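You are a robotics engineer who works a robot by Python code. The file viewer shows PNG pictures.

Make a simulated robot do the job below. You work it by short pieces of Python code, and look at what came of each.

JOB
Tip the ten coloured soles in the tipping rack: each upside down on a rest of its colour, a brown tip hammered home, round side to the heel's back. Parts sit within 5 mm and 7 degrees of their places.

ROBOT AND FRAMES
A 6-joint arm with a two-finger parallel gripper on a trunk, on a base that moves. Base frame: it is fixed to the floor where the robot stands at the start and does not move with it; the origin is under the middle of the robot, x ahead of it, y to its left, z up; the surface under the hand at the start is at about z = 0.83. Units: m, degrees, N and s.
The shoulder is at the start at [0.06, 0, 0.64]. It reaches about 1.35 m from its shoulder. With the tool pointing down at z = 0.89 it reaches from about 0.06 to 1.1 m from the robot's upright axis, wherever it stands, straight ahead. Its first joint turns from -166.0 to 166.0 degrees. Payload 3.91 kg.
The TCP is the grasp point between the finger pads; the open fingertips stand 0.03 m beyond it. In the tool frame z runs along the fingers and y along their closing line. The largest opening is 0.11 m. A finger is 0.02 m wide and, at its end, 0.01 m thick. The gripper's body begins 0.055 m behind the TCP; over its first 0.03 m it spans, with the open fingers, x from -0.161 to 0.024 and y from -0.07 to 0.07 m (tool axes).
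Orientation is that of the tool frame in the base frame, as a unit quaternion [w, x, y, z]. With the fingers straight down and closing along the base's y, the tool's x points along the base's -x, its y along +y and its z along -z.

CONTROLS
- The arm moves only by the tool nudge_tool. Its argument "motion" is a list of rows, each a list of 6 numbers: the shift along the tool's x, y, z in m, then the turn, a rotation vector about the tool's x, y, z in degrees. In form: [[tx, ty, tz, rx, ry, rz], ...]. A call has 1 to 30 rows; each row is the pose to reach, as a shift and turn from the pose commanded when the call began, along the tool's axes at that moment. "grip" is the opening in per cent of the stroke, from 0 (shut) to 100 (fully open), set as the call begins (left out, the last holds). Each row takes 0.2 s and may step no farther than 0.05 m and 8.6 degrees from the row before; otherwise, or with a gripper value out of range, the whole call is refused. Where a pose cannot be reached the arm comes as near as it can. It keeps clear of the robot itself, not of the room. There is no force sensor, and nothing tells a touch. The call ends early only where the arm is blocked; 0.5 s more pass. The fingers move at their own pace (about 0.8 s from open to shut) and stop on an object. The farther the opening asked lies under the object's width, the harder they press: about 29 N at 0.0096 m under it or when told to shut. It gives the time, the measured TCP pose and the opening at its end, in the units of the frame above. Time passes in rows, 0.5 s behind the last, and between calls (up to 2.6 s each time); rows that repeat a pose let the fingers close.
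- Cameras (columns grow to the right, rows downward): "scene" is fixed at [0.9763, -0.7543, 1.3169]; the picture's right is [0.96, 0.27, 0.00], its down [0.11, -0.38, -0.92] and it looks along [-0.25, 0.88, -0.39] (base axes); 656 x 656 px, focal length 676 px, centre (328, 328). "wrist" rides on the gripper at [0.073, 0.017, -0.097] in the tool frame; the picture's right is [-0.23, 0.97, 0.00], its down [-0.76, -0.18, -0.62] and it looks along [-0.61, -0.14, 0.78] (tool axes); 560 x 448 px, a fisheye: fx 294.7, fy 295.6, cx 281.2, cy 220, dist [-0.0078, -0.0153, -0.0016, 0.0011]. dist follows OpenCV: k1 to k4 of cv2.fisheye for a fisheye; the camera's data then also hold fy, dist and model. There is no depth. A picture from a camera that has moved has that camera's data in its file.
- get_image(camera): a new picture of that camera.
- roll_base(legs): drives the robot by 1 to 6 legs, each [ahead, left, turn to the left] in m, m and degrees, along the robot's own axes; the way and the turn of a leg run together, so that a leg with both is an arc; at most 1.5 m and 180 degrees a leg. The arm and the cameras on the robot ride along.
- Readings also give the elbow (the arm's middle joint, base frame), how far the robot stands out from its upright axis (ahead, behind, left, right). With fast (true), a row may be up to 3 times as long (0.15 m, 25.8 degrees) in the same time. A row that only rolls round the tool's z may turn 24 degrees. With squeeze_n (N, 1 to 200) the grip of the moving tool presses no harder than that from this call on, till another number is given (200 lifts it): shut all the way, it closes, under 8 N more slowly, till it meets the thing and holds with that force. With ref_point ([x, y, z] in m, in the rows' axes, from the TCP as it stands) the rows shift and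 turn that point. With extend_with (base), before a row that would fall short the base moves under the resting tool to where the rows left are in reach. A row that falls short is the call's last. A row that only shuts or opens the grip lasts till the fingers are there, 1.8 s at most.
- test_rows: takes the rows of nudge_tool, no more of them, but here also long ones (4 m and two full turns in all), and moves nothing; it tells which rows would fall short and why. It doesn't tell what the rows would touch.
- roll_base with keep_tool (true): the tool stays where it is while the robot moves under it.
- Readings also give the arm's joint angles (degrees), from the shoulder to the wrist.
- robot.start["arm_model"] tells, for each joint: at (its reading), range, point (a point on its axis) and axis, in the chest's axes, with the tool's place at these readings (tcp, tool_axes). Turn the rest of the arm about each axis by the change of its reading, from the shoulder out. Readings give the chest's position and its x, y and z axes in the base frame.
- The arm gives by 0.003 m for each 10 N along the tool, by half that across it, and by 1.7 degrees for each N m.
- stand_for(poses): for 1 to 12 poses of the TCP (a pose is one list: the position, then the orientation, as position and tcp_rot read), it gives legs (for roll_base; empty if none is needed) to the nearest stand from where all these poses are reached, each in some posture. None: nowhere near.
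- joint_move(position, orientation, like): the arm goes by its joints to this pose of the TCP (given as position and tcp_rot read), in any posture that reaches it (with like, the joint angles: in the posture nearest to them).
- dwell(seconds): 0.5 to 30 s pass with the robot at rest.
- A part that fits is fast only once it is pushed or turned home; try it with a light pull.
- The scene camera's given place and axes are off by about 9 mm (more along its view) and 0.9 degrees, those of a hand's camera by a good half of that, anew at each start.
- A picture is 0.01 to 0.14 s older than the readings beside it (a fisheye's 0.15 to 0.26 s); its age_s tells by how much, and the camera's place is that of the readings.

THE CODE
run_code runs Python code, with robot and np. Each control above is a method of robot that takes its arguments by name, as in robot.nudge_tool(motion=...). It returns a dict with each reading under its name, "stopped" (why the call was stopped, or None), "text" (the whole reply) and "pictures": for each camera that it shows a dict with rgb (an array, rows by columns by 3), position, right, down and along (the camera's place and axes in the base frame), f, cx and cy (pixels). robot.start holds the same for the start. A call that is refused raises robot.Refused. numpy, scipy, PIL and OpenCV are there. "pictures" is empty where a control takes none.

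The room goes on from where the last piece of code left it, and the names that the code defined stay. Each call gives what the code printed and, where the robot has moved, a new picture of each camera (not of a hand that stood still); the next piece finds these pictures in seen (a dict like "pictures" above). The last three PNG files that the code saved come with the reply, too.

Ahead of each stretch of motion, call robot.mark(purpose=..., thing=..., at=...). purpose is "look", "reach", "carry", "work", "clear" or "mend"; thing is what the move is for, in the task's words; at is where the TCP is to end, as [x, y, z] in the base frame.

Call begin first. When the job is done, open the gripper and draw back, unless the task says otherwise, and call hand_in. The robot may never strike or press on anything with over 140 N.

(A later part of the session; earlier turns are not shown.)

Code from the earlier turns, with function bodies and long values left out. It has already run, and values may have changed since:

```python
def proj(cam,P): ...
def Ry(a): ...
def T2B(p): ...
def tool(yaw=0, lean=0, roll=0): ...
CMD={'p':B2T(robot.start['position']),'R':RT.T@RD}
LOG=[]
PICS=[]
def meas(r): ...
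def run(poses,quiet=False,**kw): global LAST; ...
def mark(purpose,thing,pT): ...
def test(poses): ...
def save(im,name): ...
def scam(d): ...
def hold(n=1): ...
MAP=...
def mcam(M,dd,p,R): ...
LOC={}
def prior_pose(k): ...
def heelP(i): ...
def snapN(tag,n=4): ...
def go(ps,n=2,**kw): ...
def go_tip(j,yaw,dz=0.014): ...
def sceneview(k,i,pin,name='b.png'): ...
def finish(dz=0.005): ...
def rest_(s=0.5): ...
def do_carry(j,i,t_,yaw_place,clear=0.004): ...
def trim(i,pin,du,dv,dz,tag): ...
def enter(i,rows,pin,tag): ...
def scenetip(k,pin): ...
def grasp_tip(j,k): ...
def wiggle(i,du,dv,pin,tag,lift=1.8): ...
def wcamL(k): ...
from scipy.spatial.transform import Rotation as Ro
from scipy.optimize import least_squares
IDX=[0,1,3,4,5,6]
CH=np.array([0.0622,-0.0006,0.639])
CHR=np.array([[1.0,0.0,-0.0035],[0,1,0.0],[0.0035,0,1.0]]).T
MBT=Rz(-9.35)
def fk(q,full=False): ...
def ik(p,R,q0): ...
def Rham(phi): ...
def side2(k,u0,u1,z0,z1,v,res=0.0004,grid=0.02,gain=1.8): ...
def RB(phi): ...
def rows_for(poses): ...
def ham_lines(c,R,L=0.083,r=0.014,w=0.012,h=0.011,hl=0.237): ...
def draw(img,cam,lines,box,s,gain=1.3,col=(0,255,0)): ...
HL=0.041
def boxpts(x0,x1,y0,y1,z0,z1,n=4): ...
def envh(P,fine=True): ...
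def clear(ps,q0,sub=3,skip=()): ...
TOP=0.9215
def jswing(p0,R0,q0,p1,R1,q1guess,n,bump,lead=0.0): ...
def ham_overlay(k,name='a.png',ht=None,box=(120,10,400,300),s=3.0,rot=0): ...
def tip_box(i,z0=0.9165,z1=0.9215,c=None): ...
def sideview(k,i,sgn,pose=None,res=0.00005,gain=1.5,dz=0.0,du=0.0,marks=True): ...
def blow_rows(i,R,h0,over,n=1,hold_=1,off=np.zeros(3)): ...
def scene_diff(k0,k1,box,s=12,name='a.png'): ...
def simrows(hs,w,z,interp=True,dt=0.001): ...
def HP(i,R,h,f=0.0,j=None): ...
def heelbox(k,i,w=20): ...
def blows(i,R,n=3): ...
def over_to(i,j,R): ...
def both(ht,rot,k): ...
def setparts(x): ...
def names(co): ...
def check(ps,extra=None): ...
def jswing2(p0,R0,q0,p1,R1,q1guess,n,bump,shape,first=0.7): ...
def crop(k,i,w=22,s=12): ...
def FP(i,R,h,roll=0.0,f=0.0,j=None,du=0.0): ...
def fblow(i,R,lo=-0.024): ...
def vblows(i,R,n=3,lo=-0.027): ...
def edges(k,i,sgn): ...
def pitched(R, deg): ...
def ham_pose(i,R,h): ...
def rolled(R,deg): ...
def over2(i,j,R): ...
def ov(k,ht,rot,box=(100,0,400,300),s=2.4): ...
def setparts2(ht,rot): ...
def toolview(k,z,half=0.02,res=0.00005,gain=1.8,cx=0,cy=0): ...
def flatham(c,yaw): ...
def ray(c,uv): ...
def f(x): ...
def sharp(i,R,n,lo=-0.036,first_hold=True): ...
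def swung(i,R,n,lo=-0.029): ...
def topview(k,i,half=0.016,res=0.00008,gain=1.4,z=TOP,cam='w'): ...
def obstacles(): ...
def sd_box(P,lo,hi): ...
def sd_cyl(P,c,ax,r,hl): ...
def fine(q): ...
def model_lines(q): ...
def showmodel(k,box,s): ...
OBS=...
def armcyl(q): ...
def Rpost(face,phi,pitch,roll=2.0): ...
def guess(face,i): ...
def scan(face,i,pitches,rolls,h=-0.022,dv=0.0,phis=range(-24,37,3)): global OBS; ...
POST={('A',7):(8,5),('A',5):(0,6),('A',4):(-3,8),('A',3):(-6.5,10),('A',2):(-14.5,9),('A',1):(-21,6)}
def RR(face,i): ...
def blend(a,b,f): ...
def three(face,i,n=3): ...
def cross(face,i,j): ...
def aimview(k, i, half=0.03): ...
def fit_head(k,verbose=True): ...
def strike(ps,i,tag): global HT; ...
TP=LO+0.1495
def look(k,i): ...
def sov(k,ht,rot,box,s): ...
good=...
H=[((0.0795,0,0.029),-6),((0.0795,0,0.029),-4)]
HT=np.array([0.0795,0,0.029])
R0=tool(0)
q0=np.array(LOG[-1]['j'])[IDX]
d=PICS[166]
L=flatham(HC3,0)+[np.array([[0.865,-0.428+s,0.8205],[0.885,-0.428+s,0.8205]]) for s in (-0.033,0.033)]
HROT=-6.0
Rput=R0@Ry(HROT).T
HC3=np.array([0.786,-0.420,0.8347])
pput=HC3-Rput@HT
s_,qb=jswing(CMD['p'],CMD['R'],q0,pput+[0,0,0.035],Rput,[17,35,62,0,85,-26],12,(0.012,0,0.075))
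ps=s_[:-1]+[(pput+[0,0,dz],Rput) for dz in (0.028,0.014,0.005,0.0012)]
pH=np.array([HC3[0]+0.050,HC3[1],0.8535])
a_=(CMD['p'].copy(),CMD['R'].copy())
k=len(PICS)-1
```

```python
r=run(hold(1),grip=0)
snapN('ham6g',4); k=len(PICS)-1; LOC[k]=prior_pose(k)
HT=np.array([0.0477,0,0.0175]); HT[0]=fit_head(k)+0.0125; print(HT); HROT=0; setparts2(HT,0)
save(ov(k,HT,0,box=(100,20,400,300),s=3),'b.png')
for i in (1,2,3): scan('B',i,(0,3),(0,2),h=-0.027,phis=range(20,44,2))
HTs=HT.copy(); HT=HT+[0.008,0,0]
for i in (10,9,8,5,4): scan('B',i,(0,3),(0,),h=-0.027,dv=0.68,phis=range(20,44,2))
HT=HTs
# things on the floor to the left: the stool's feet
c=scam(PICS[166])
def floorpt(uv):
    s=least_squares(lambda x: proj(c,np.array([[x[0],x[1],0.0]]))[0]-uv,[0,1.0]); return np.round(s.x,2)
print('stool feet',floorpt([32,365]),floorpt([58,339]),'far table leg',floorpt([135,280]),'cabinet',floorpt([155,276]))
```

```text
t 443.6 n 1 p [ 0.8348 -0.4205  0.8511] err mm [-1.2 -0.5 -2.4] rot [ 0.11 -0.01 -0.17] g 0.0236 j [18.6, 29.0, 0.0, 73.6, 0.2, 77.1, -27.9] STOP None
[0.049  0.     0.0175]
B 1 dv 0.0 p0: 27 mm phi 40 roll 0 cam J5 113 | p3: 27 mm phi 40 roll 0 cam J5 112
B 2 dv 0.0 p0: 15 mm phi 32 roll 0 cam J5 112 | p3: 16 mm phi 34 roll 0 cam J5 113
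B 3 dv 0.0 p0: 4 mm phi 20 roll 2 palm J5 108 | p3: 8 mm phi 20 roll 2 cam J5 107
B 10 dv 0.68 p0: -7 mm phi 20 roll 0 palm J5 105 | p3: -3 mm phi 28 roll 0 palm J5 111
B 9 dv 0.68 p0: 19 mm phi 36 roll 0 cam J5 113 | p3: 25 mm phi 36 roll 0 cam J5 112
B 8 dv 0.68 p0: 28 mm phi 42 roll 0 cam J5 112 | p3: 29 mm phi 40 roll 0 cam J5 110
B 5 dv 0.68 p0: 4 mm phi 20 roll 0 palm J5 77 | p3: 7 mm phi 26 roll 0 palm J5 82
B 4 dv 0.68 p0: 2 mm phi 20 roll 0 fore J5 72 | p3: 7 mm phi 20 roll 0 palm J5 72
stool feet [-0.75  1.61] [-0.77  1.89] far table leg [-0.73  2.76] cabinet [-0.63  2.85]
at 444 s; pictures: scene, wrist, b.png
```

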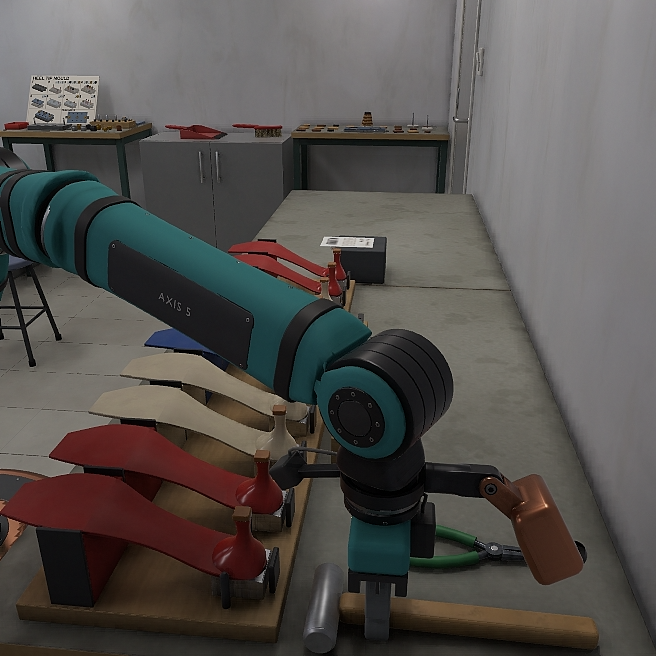

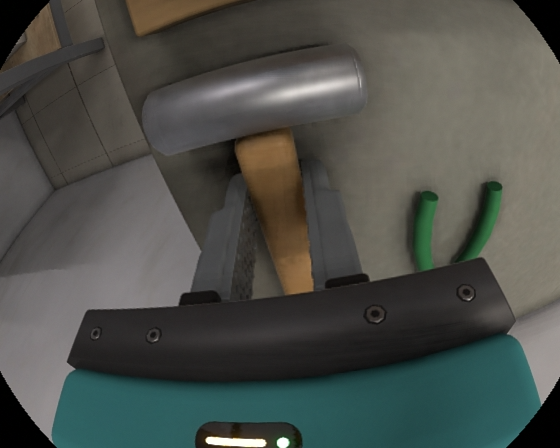

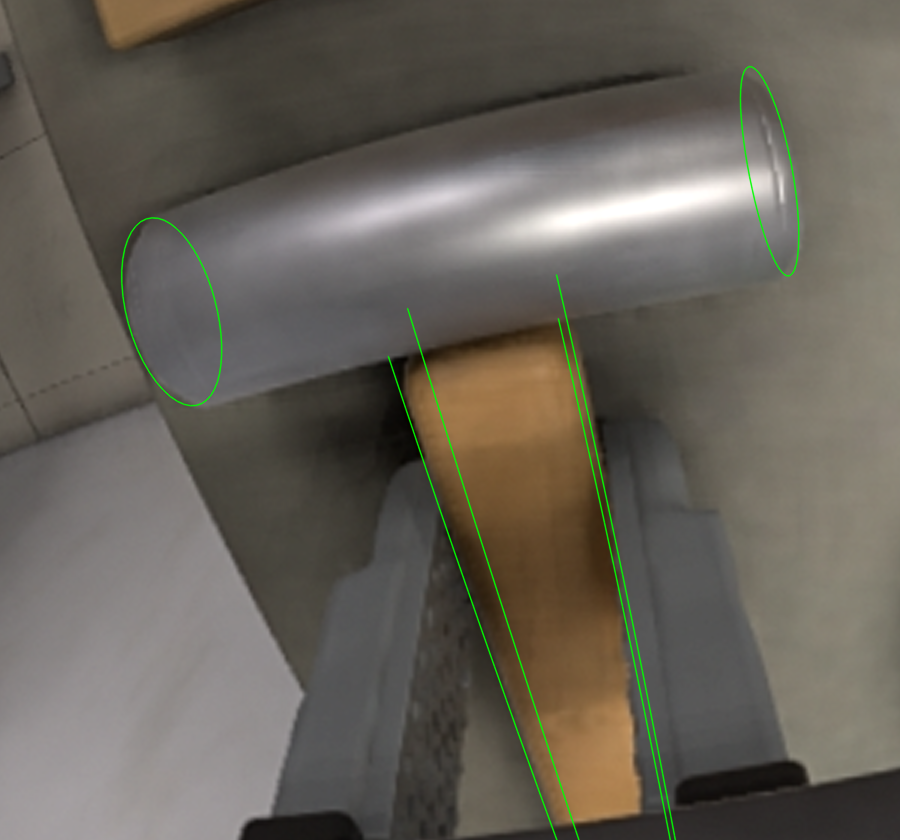

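```python
cands={'V-32':[117.5,117.5,-32,40,117],'V-32q':[117.5,117.5,-32,90,117],'V-34q':[115.5,115.5,-34,90,115],'V-34qq':[115.5,115.5,-34,115,115]}
for n,hs in cands.items():
    print(n,[tuple(float(x) for x in simrows(hs,w,z)) for w,z in [(20,0.7),(25,0.8),(30,0.7),(40,1)]])
HT=np.array([0.0485,0,0.0175])
for i in (1,2,3): scan('B',i,(3,7),(0,2),h=-0.024,phis=range(20,44,2))
HTs=HT.copy(); HT=HT+[0.008,0,0]
for dv in (0.62,):
    for i in (10,9,8,7,6,5,4): scan('B',i,(3,7,10),(2,),h=-0.024,dv=dv,phis=range(20,44,2))
HT=HTs
# the label box against the pictures
Bx=[np.array([[0.70,0.49,z],[0.83,0.49,z],[0.83,0.62,z],[0.70,0.62,z],[0.70,0.49,z]]) for z in (0.8205,0.885)]
d=PICS[130]; a_=draw(d['w']['rgb'],mcam(MAP,d,*LOC[130]),Bx,(30,20,230,260),3.5)
d=PICS[166]; b_=draw(PICS[0]['s']['rgb'],scam(d),Bx,(300,220,420,300),7,gain=1.6)
save(a_,'a.png'); save(b_,'b.png')
```

```text
V-32 [(0.61, 18.0), (0.62, 17.0), (0.75, 23.0), (0.7, 17.0)]
V-32q [(0.56, 13.0), (0.58, 12.0), (0.75, 20.0), (0.69, 14.0)]
V-34q [(0.6, 15.0), (0.62, 14.0), (0.76, 22.0), (0.72, 15.0)]
V-34qq [(0.57, 13.0), (0.61, 12.0), (0.76, 20.0), (0.72, 14.0)]
B 1 dv 0.0 p3: 27 mm phi 40 roll 0 cam J5 112 | p7: 29 mm phi 42 roll 0 cam J5 113
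B 2 dv 0.0 p3: 16 mm phi 34 roll 0 cam J5 113 | p7: 15 mm phi 34 roll 0 cam J5 111
B 3 dv 0.0 p3: 11 mm phi 26 roll 2 palm J5 112 | p7: 12 mm phi 28 roll 0 cam J5 113
B 10 dv 0.62 p3: 1 mm phi 20 roll 2 palm J5 109 | p7: 7 mm phi 22 roll 2 palm J5 109 | p10: 12 mm phi 24 roll 2 palm J5 110
B 9 dv 0.62 p3: 18 mm phi 32 roll 2 cam J5 112 | p7: 17 mm phi 32 roll 2 cam J5 111 | p10: 20 mm phi 34 roll 2 cam J5 112
B 8 dv 0.62 p3: 25 mm phi 38 roll 2 cam J5 112 | p7: 28 mm phi 40 roll 2 cam J5 112 | p10: 27 mm phi 40 roll 2 cam J5 112
B 7 dv 0.62 p3: 11 mm phi 28 roll 2 palm J5 97 | p7: 17 mm phi 32 roll 2 palm J5 100 | p10: 20 mm phi 34 roll 2 palm J5 101
B 6 dv 0.62 p3: 11 mm phi 24 roll 2 palm J5 88 | p7: 17 mm phi 32 roll 2 palm J5 95 | p10: 20 mm phi 34 roll 2 palm J5 97
B 5 dv 0.62 p3: 12 mm phi 30 roll 2 palm J5 89 | p7: 16 mm phi 34 roll 2 palm J5 92 | p10: 20 mm phi 36 roll 2 palm J5 94
B 4 dv 0.62 p3: 11 mm phi 26 roll 2 palm J5 81 | p7: 16 mm phi 30 roll 2 cam J5 85 | p10: 20 mm phi 34 roll 2 palm J5 89
at 444 s; pictures: a.png, b.png
```

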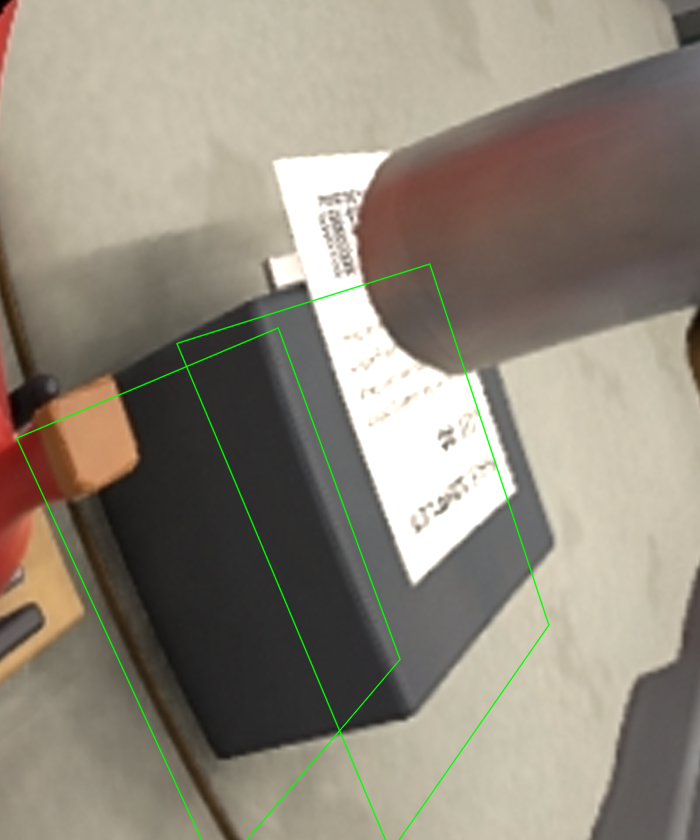

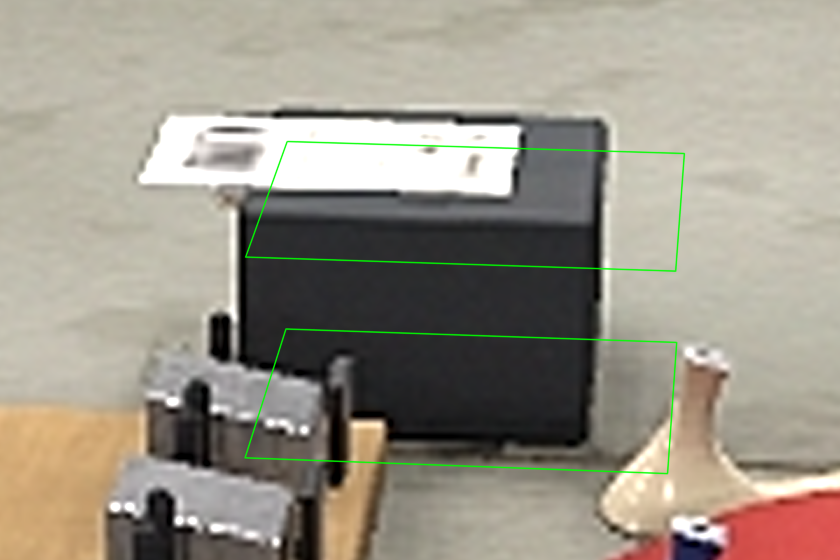

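```python
wc=mcam(MAP,PICS[130],*LOC[130]); sc=scam(PICS[166])
def tri(a,b):
    s=least_squares(lambda x: np.r_[proj(wc,x[None])[0]-np.array(a)+0.5,proj(sc,x[None])[0]-np.array(b)+0.5],[0.75,0.52,0.88]); return np.round(s.x,4),np.round(s.fun,1)
for a_,b_ in [((147.1,224.3),(385.7,252.1)),((102.9,105.7),(334.3,250.7)),((93.4,236.3),(384,283.6)),((148.6,187.1),(373.3,247.9)),((108.6,66.3),(320,246.1)),((188,175),(386.7,237.3))]: print(tri(a_,b_))
OBS=OBS[~((OBS[:,1]>0.485)&(OBS[:,2]==0.886)&(OBS[:,0]>0.65))]
OBS=np.vstack([OBS,[[u,v,0.893] for u in np.arange(0.692,0.812,0.005) for v in np.arange(0.510,0.63,0.005)],[[u,v,0.896] for u in np.arange(0.655,0.79,0.005) for v in np.arange(0.535,0.62,0.005)]])
HTs=HT.copy(); HT=HT+[0.004,0,0]
for dv in (0.62,0.72,0.82): scan('B',10,(7,10,13),(0,2,5),h=-0.022,dv=dv,phis=range(-4,50,2))
HT=HTs
```

```text
(array([0.806 , 0.5141, 0.8914]), array([ 0. ,  0. , -0.1,  0.1]))
(array([0.6968, 0.515 , 0.8908]), array([-0.1, -0.2,  0.5, -0. ]))
(array([0.8059, 0.5132, 0.8214]), array([-0.3, -0.1,  0.5, -0.3]))
(array([0.7793, 0.5341, 0.8949]), array([-0.2, -0.1,  0.4, -0.3]))
(array([0.6638, 0.5343, 0.8939]), array([-0.1, -0.3,  0.8,  0.2]))
(array([0.8043, 0.63  , 0.8924]), array([-0., -0.,  0., -0.]))
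B 10 dv 0.62 p7: 6 mm phi 26 roll 5 palm J5 113 | p10: 12 mm phi 26 roll 5 palm J5 112 | p13: 18 mm phi 28 roll 5 palm J5 113
B 10 dv 0.72 p7: 7 mm phi 32 roll 5 palm J5 111 | p10: 14 mm phi 34 roll 5 palm J5 112 | p13: 21 mm phi 36 roll 5 palm J5 113
B 10 dv 0.82 p7: 11 mm phi 40 roll 5 palm J5 112 | p10: 19 mm phi 42 roll 5 palm J5 113 | p13: 25 mm phi 42 roll 5 palm J5 112
at 444 s; pictures: none, as the robot has not moved
```

```python
POST.update({('B',1):(36,3,0),('B',2):(32,4,0),('B',3):(26,6,1),('B',10):(28,11,5),('B',9):(33,4,2),('B',8):(34,3,2),('B',7):(32,6,2),('B',6):(32,6,2),('B',5):(32,6,2),('B',4):(28,6,2)})
LO=-0.033; TP=LO+0.1495; DU=0.002
def three(face,i,n=3):
    R=RR(face,i); ps=[HP(i,R,TP)]
    for b in range(n):
        ps+=[HP(i,R,LO)]
        if b<n-1: ps+=[HP(i,R,0.082),HP(i,R,TP)]
    return ps
def cross(face,i,j):
    Ri,Rj=RR(face,i),RR(face,j)
    return [blend(HP(i,Ri,h),HP(j,Rj,h),f) for h,f in [(0.075,0.0),(0.112,0.55)]]+[HP(j,Rj,TP)]
def report(face,heels,dv=0.0):
    global OBS
    O=OBS; off=np.array([0,dv,0]); OBS=O-off
    try:
        for i in heels:
            R=RR(face,i); g=guess(face,i); g[0]=-(np.degrees(np.arctan2(heelP(i)[1]-dv-BV+(-0.2 if face=='A' else 0.2),0.78))+9.35)
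            qt,e=ik(ham_pose(i,R,TP)-off,R,g); qb,e2=ik(ham_pose(i,R,-0.023)-off,R,qt); c=fine(qb)
            print(i,np.round(qt),round(e,2),{n:round(v*1e3) for n,v in c.items() if v<0.04})
    finally: OBS=O
BV=0.0
report('B',(1,2,3)); report('B',(10,9,8,7,6,5,4),0.65)
R1=RR('B',1); q0=np.array(LOG[-1]['j'])[IDX]; p_start=CMD['p'].copy()
upn=[(p_start+np.array(d),R0) for d in ([0,0,0.006],[0,0,0.022],[0,0,0.048])]
s_,qb=jswing(upn[-1][0],R0,q0,ham_pose(1,R1,0.075),R1,guess('B',1),12,(0.015,0,0.06))
ps=upn+s_[1:]
sv=dict(CMD); CMD['p'],CMD['R']=ps[3]; Q=clear(ps[4:],q0); CMD.update(sv)
print(np.round([np.linalg.norm(b[0]-a[0]) for a,b in zip([(CMD['p'],)]+ps[:-1],ps)],3))
print([ (min(c,key=c.get),round(min(c.values())*1e3)) for c in map(fine,Q)])
```

```text
1 [  7.  27.  74. -83. 109.  12.] 0.0 {'fingers': 29, 'cam': 20}
2 [  1.  23.  79. -81. 111.  15.] 0.0 {'fingers': 29, 'palm': 31, 'cam': 13, 'stalk': 38}
3 [ -7.  20.  83. -78. 111.  17.] 0.0 {'fingers': 29, 'palm': 15, 'cam': 10, 'stalk': 32}
10 [ -6.  20.  81. -74. 111.  21.] 0.0 {'fingers': 28, 'palm': 12, 'cam': 22, 'stalk': 36, 'flange': 34, 'j5': 38}
9 [  1.  24.  78. -81. 111.  16.] 0.0 {'fingers': 29, 'cam': 15, 'stalk': 36, 'j5': 37, 'fore': 36}
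8 [  7.  26.  75. -84. 106.  14.] 0.0 {'fingers': 29, 'cam': 15}
7 [ 13.  29.  70. -83.  99.  11.] 0.0 {'fingers': 29, 'palm': 16, 'cam': 14}
6 [ 18.  33.  63. -84.  94.   8.] 0.0 {'fingers': 29, 'palm': 16, 'cam': 16}
5 [ 23.  39.  52. -84.  89.   3.] 0.0 {'fingers': 29, 'palm': 16, 'cam': 11, 'stalk': 36}
4 [ 28.  45.  41. -83.  82.  -2.] 0.0 {'fingers': 29, 'palm': 16, 'cam': 12, 'stalk': 36, 'fore': 26}
{'head': (28, 287), 'handle': (46, 66), 'fingers': (68, 235), 'palm': (124, 193), 'cam': (123, 273), 'box': (121, 68), 'wrist': (171, 132), 'forearm': (120, 194)}
q min [  7.  28.  64. -82.  91. -20.] max [ 16.  30.  77. -15. 108.  17.] max step [ 2.5  0.5  8.3 15.2 13.9  7.4]
[0.006 0.016 0.026 0.019 0.021 0.023 0.022 0.02  0.018 0.015 0.013 0.01  0.007 0.003]
[('fingers', 65), ('fingers', 64), ('fingers', 59), ('fingers', 58), ('fingers', 64), ('fingers', 74), ('fingers', 82), ('fingers', 87), ('fingers', 89), ('cam', 87)]
at 444 s; pictures: none, as the robot has not moved
```

```python
mark('carry','hammer',ps[-1][0])
r=run(ps,fast=True)
snapN('G0',4); k=len(PICS)-1; LOC[k]=prior_pose(k); look(k,1)
save(sov(k,HT,0,(180,330,560,620),3.5),'b.png')
```

```text
t 446.8 n 14 p [ 0.7616 -0.4208  1.0378] err mm [ 0.7  0.2 -0.6] rot [-0.08 -0.18 -0.09] g 0.0236 j [7.3, 27.2, 0.0, 77.4, -81.8, 107.8, 16.8] STOP None
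at 447 s; pictures: scene, wrist, a.png, b.png
```

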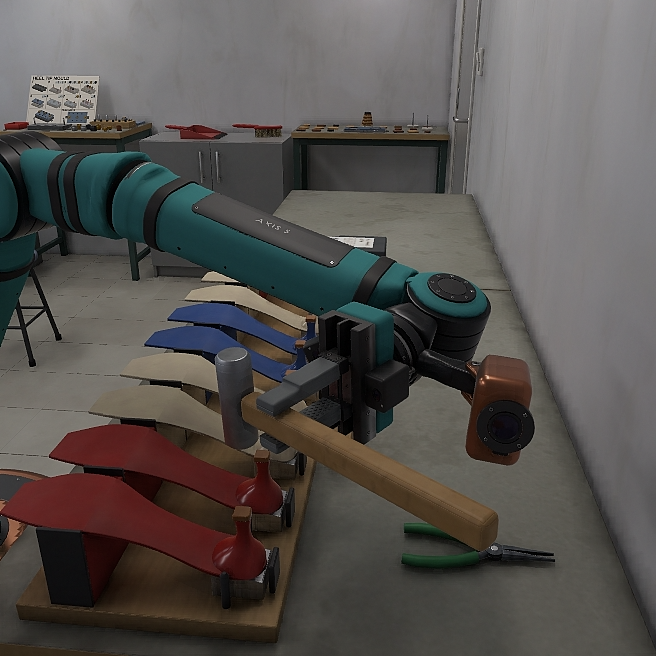

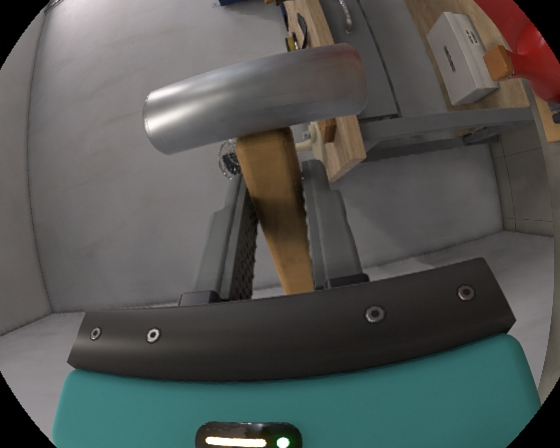

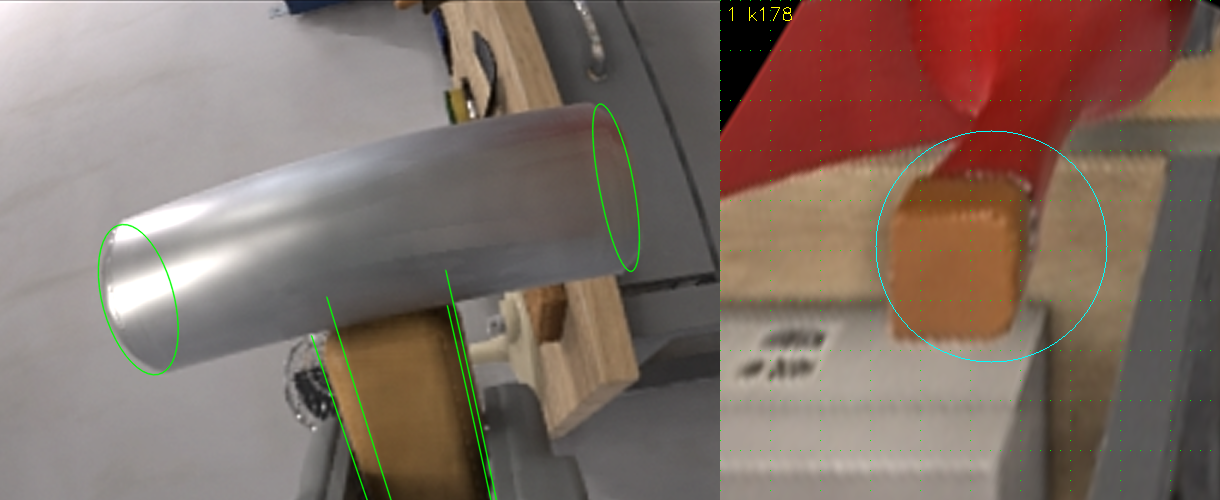

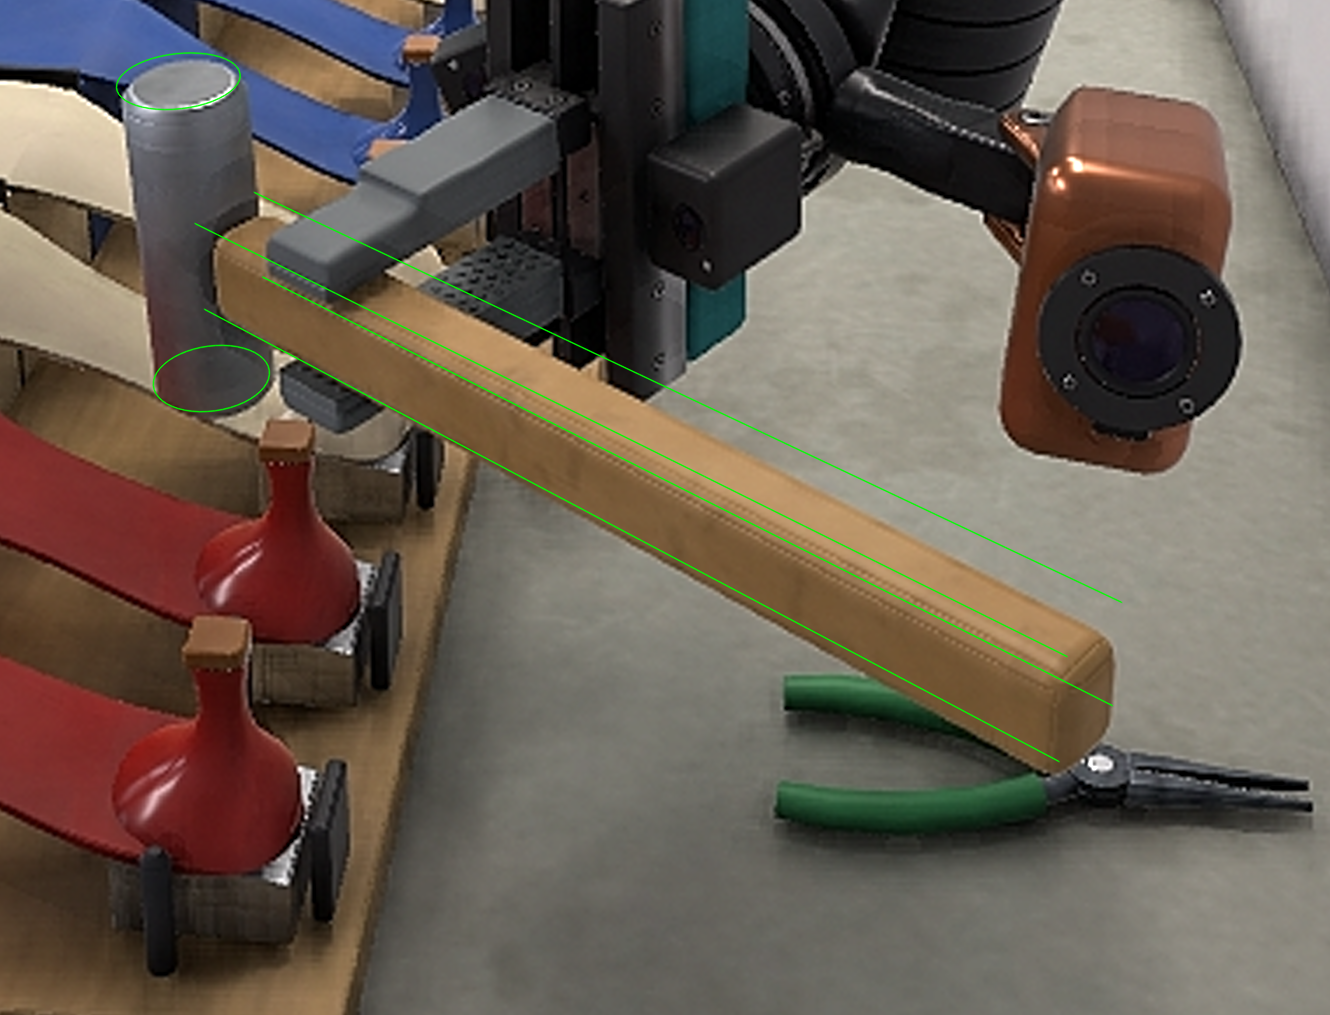

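```python
DV=-0.002; DU=0.0005
def ham_pose(i,R,h):
    c=heelP(i).copy(); c[2]=TOP+h; c[0]+=DU; c[1]+=DV
    down=-np.sign(R[2,1])*np.array([0,1.0,0])
    return c-R@(HT+down*HL)
ps=[HP(1,R1,TP-0.008)]+three('B',1)+cross('B',1,2)
kref=len(PICS)-1
k0,k,r=strike(ps,1,'G1'); look(k,2)
scene_diff(k0,k,heelbox(k,1,26),s=8,name='c.png')
```

```text
t 449.8 n 12 p [ 0.7599 -0.3251  1.0804] err mm [0.2 3.7 0.3] rot [-0.05 -0.27 -0.14] g 0.0236 j [0.5, 22.7, 0.0, 79.4, -80.7, 110.6, 15.1] STOP None
head x 50.7 extra 0.1
at 450 s; pictures: scene, wrist, a.png, c.png
```

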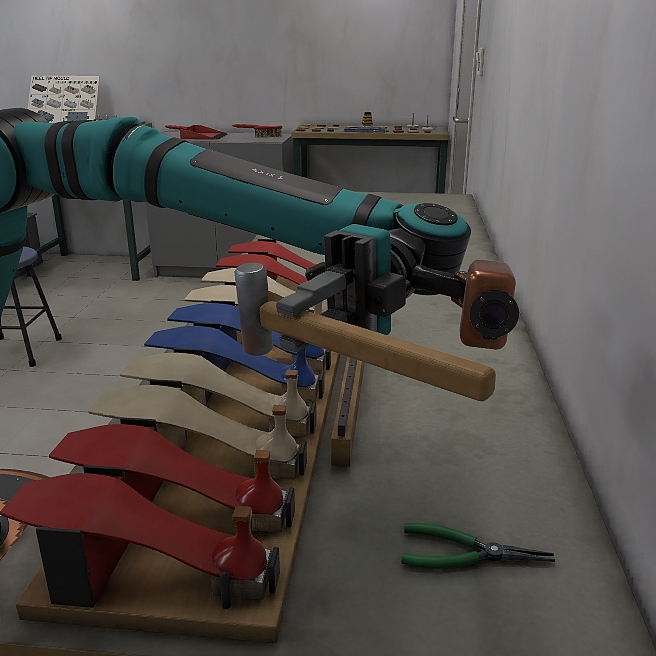

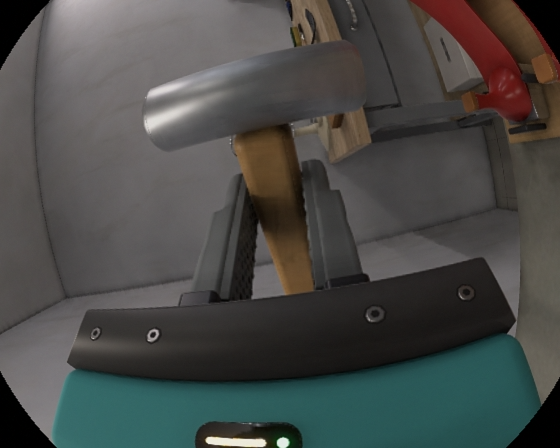

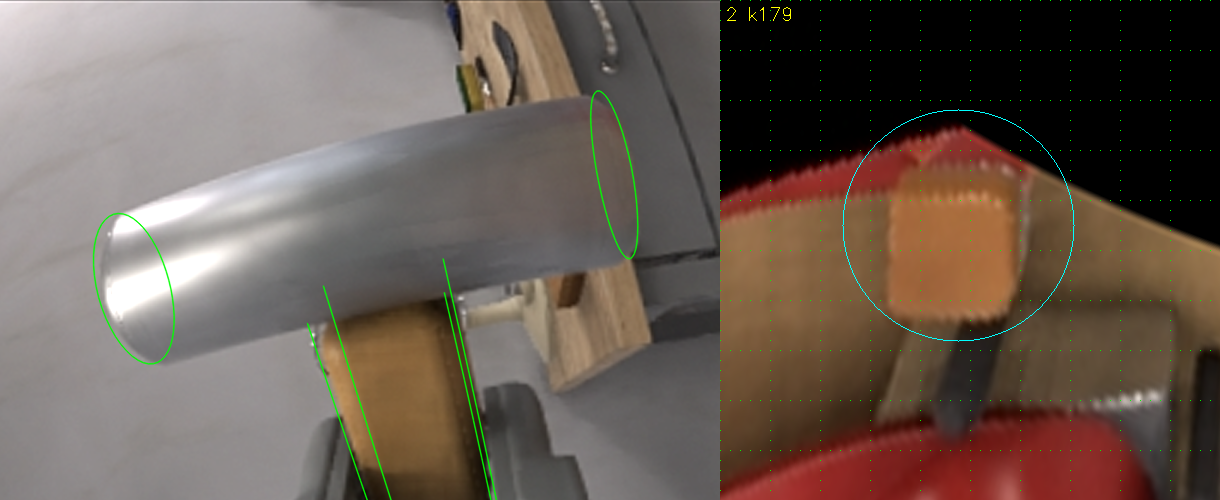

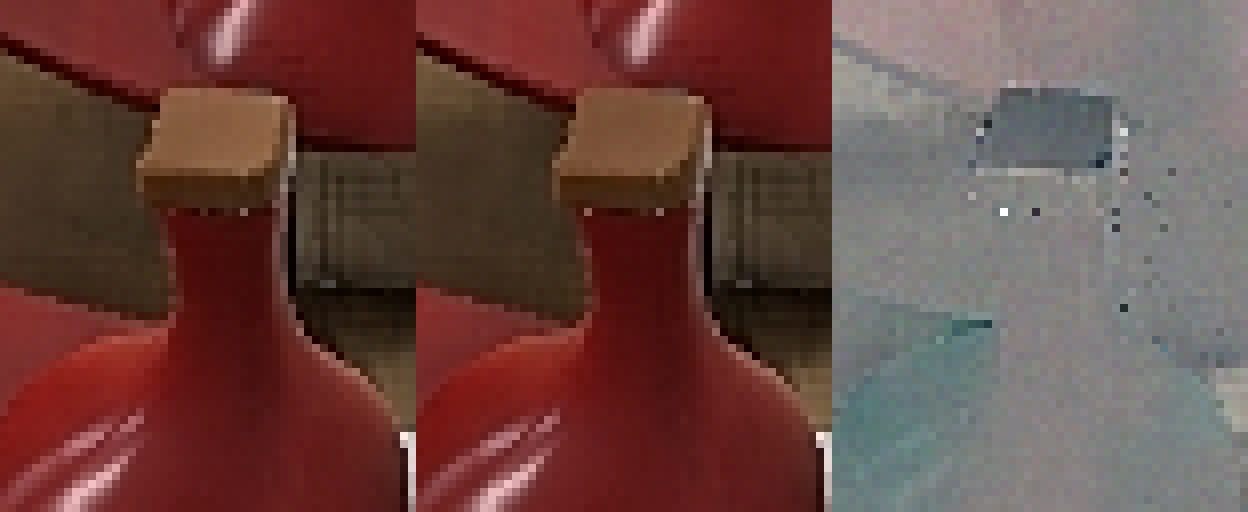

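```python
HT=np.array([0.0502,0,0.0182]); DU=0.0015
ps=three('B',2)+cross('B',2,3)
HT[0]+=0.0012
ps+=three('B',3)+[HP(3,RR('B',3),0.055),blend(HP(3,RR('B',3),0.078),HP(3,RR('B',10),0.078),0.7),HP(3,RR('B',10),0.08)]
t=test(ps)
k0,k,r=strike(ps,3,'G23'); look(k,3)
scene_diff(k0,k,(235,395,305,500),s=6,name='c.png')
print(r['text'])
print(CH,CHR,MBT)
```

```text
every row is in reach
t 455.3 n 22 p [ 0.7603 -0.2362  1.048 ] err mm [ 1.3  0.1 -1.5] rot [0.19 0.23 0.09] g 0.0236 j [-5.9, 20.3, 0.0, 83.7, -72.2, 110.4, 24.7] STOP None
head x 53.4 extra 0.6
time_s: 455.3
position: [0.7886, -0.1095, 1.048]
tcp_rot: [-0.077, 0.156, 0.756, -0.631]
grip_width: 0.0236
joint angles: [-5.9, 20.3, 0.0, 83.7, -72.2, 110.4, 24.7]
elbow: [0.3092, 0.0255, 1.1792]
joints allow a turn about the tool's z of: [120.0, -170.0]
robot x, y, heading: [0.0013, -0.0011, 0.1]
stands out: [0.966, 0.305, 0.305, 0.305]
chest position: [0.0629, 0.0009, 0.6403]
chest axes: [[1.0, 0.0, -0.005], [0.0, 1.0, -0.0002], [0.005, 0.0002, 1.0]]
[ 0.0622 -0.0006  0.639 ] [[ 1.      0.      0.0035]
 [ 0.      1.      0.    ]
 [-0.0035  0.      1.    ]] [[ 0.9867  0.1625  0.    ]
 [-0.1625  0.9867 -0.    ]
 [-0.      0.      1.    ]]
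at 455 s; pictures: scene, wrist, a.png, c.png
```

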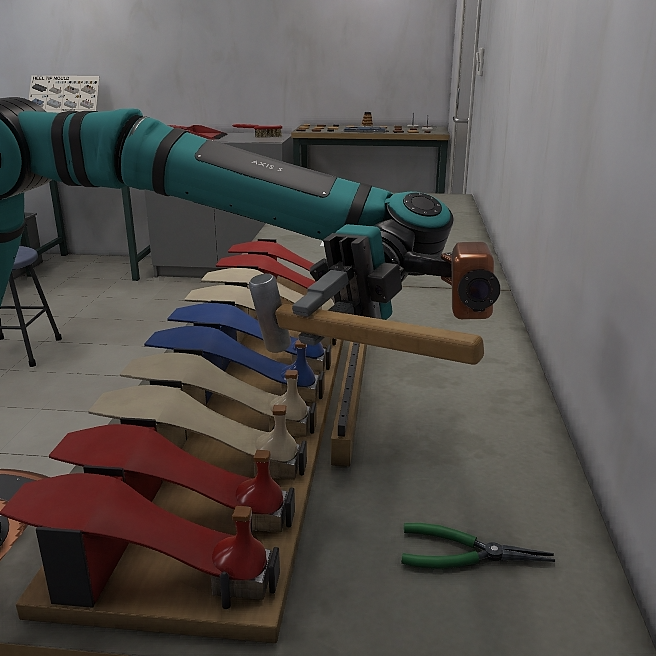

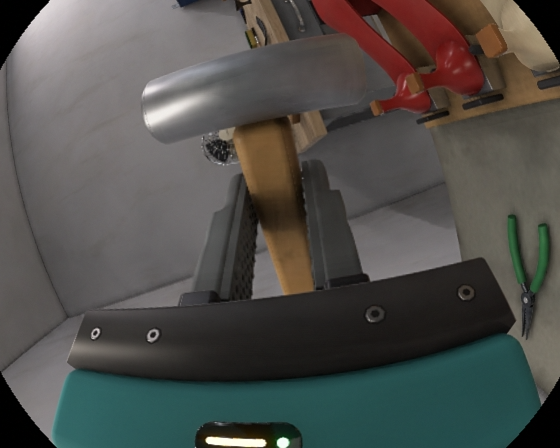

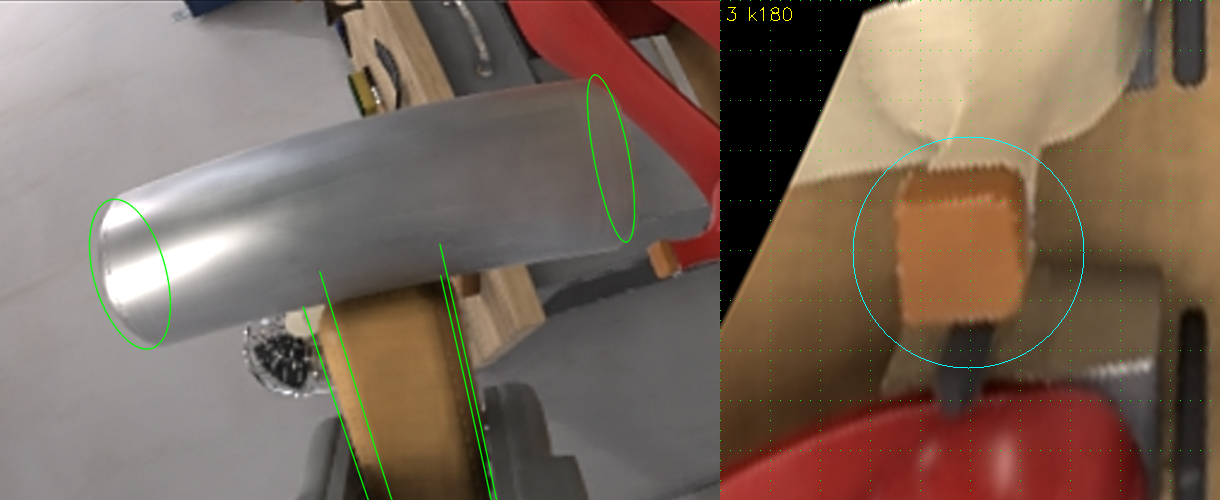

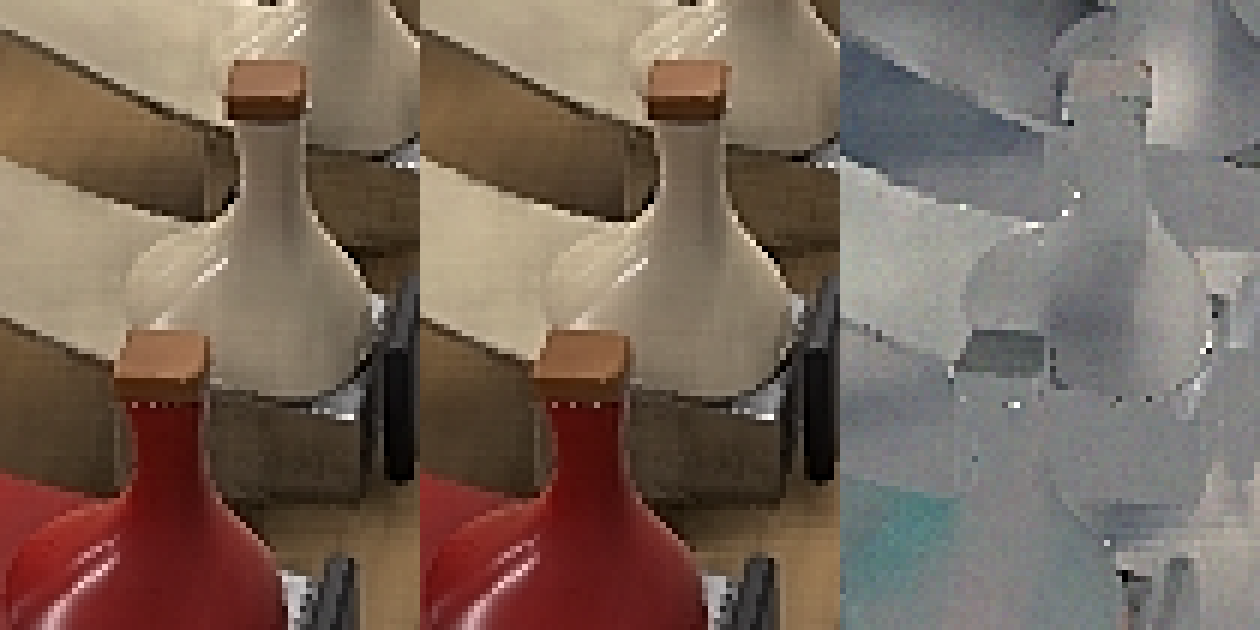

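```python
def basepose(r):
    x,y,h=r['robot x, y, heading']; return np.array([x,y,0.0]),Ro.from_euler('z',h,degrees=True).as_matrix()
BP=basepose(LAST)
def step_base(dv,du=0.0,**kw):
    global BP,CH,CHR,BV,LAST
    d=BP[1].T@(MBT.T@np.array([du,dv,0]))
    r=robot.roll_base(legs=[[float(d[0]),float(d[1]),0.0]],**kw)
    t1,R1_=basepose(r); t0,R0_=BP
    if not kw.get('keep_tool'):
        M=R1_@R0_.T
        CMD['p']=MBT@(t1+M@(MBT.T@CMD['p']-t0)); CMD['R']=MBT@M@MBT.T@CMD['R']
    CH=t1+R1_@CH0; CHR=R1_@CHR0; BP=(t1,R1_); BV=(MBT@t1)[1]
    p,R=meas(r); LAST=r
    LOG.append(dict(t=r['time_s'],cp=CMD['p'].copy(),cR=CMD['R'].copy(),p=p,R=R,g=r['grip_width'],j=r['joint angles']))
    print(r['text']); print('p',p,'err',np.round((p-CMD['p'])*1e3,1),'base in T',MBT@t1,'STOP',r['stopped'])
    return r
CH0=BP[1].T@(CH-BP[0]); CHR0=BP[1].T@CHR
print(T2B(np.array([1.,0,0])),MBT.T@np.array([1.,0,0]))
mark('carry','hammer',CMD['p']+[0,0.644,0])
r=step_base(0.644)
snapN('G10a',4); k=len(PICS)-1; LOC[k]=prior_pose(k)
save(np.hstack([aimview(k,10),aimview(k,9)]),'a.png')
save(sov(k,HT,0,(290,170,450,300),7),'b.png')
```

```text
[0.9867 0.1625 0.    ] [0.9867 0.1625 0.    ]
time_s: 458.9
position: [0.6858, 0.5172, 1.0478]
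tcp_rot: [-0.079, 0.161, 0.756, -0.63]
grip_width: 0.0236
joint angles: [-5.9, 20.3, 0.0, 83.7, -72.2, 110.4, 24.9]
elbow: [0.2074, 0.6568, 1.179]
robot x, y, heading: [-0.1007, 0.635, -0.4]
stands out: [0.966, 0.304, 0.305, 0.305]
chest position: [-0.0384, 0.6326, 0.6391]
chest axes: [[1.0, -0.008, -0.005], [0.008, 1.0, -0.0001], [0.005, 0.0, 1.0]]
p [0.7607 0.3989 1.0478] err [ 1.  -2.4 -1.7] base in T [0.0038 0.6429 0.    ] STOP None
at 459 s; pictures: scene, wrist, a.png, b.png
```

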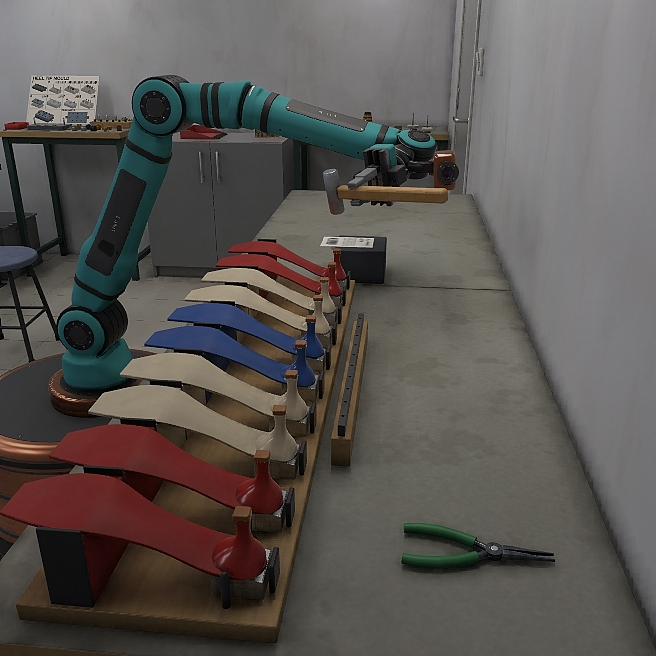

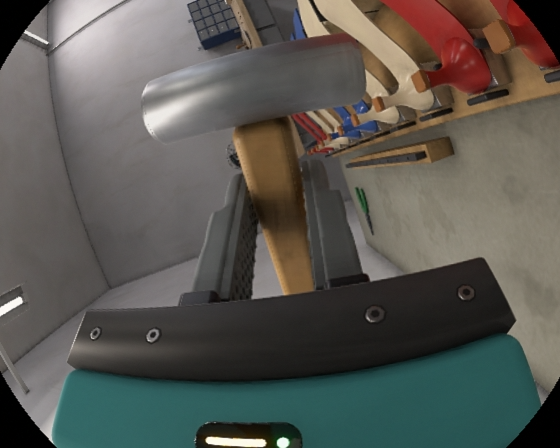

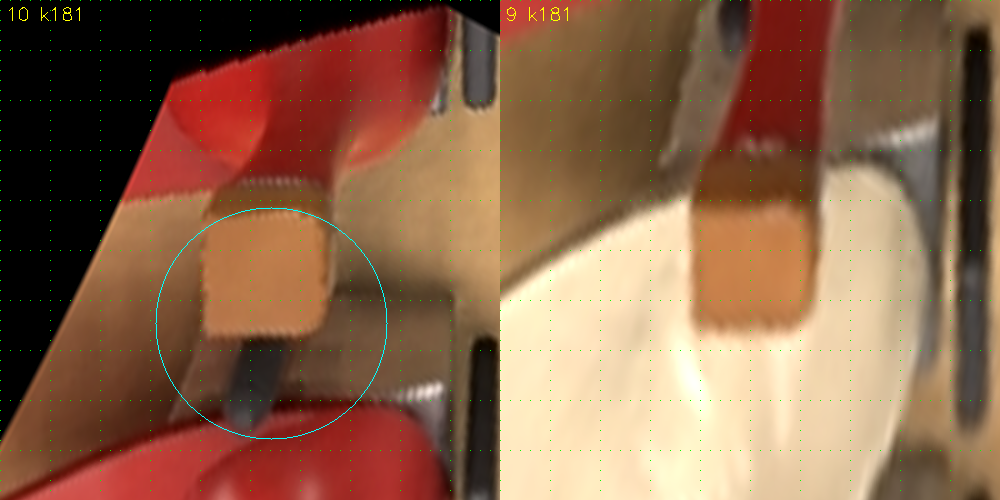

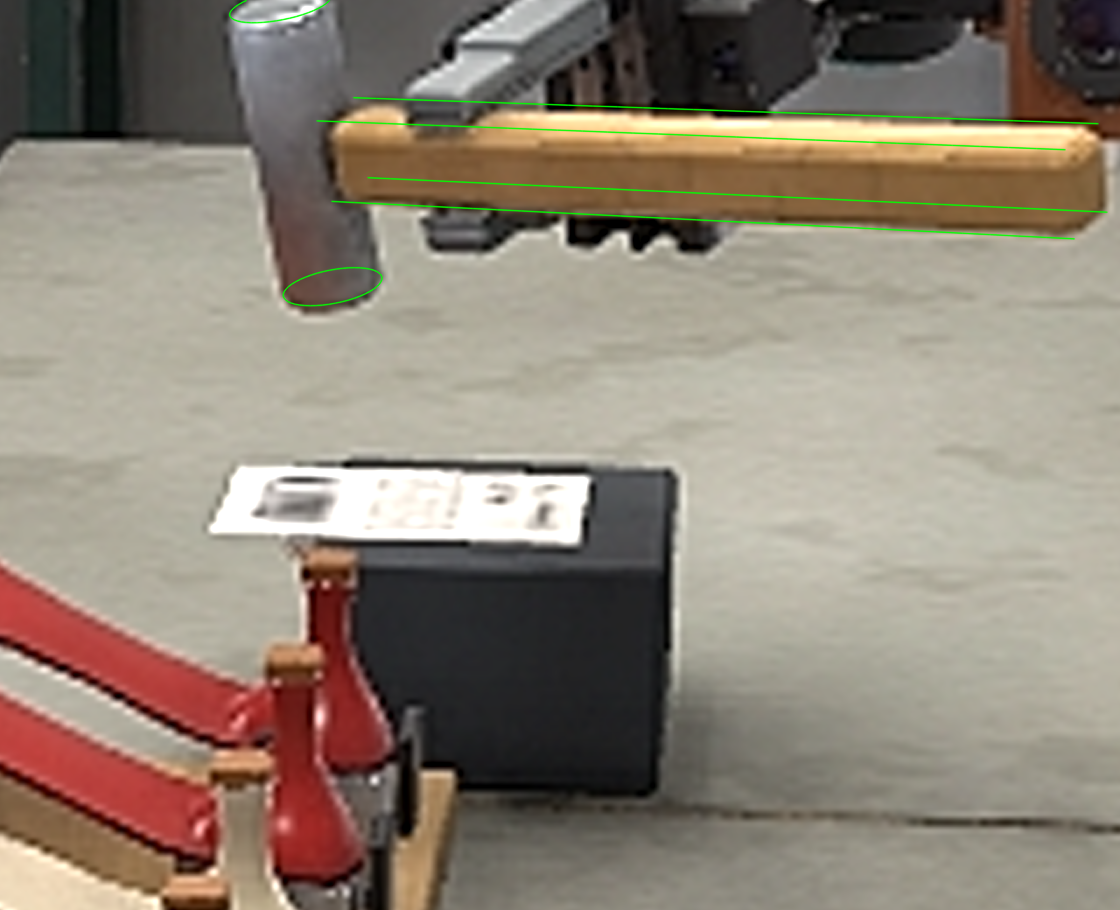

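```python
CMD['p']=CMD['p']+[0,-0.0025,0]
HT=np.array([0.0528,0,0.020]); DU=0.002; DV=-0.0025
def guess(face,i):
    az=np.degrees(np.arctan2(heelP(i)[1]-BV+(-0.2 if face=='A' else 0.2),0.78))+9.35
    return np.array([-az,26,80,80,100,-20.]) if face=='A' else np.array([-az,26,80,-80,100,20.])
def report(face,heels):
    for i in heels:
        R=RR(face,i); qt,e=ik(ham_pose(i,R,TP),R,guess(face,i)); qb,e2=ik(ham_pose(i,R,-0.023),R,qt); c=fine(qb)
        print(i,np.round(qt),round(e,2),{n:round(v*1e3) for n,v in c.items() if v<0.04})
POST[('B',10)]=(28,12,5)
report('B',(10,9,8,7,6,5,4))
R10=RR('B',10)
ps=[HP(10,R10,TP-0.008)]+three('B',10)+cross('B',10,9)
t=test(ps)
if 'every row' in t['text']:
    k0,k,r=strike(ps,10,'G10'); look(k,9)
    scene_diff(k0,k,(305,228,395,300),s=6,name='c.png')
```

```text
10 [ -6.  20.  80. -73. 111.  21.] 0.0 {'fingers': 33, 'palm': 16, 'cam': 25, 'stalk': 39, 'flange': 37}
9 [  0.  24.  78. -81. 111.  16.] 0.0 {'fingers': 34, 'cam': 18, 'stalk': 38, 'j5': 40, 'fore': 38}
8 [  7.  26.  75. -84. 107.  14.] 0.0 {'fingers': 34, 'cam': 17}
7 [ 12.  29.  70. -83.  99.  11.] 0.0 {'fingers': 34, 'palm': 16, 'cam': 16}
6 [ 17.  33.  63. -84.  94.   8.] 0.0 {'fingers': 34, 'palm': 16, 'cam': 17}
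5 [ 23.  39.  52. -84.  89.   3.] 0.0 {'fingers': 34, 'palm': 16, 'cam': 13}
4 [ 27.  45.  42. -83.  82.  -2.] 0.0 {'fingers': 34, 'palm': 16, 'cam': 13, 'stalk': 39, 'fore': 27}
every row is in reach
t 461.9 n 12 p [0.7652 0.3151 1.0812] err mm [ 0.3 -0.4 -0.9] rot [ 0.05 -0.26  0.11] g 0.0236 j [0.2, 23.3, 0.0, 78.4, -80.6, 111.3, 16.8] STOP None
head x 53.3 extra 0.1
at 462 s; pictures: scene, wrist, a.png, c.png
```

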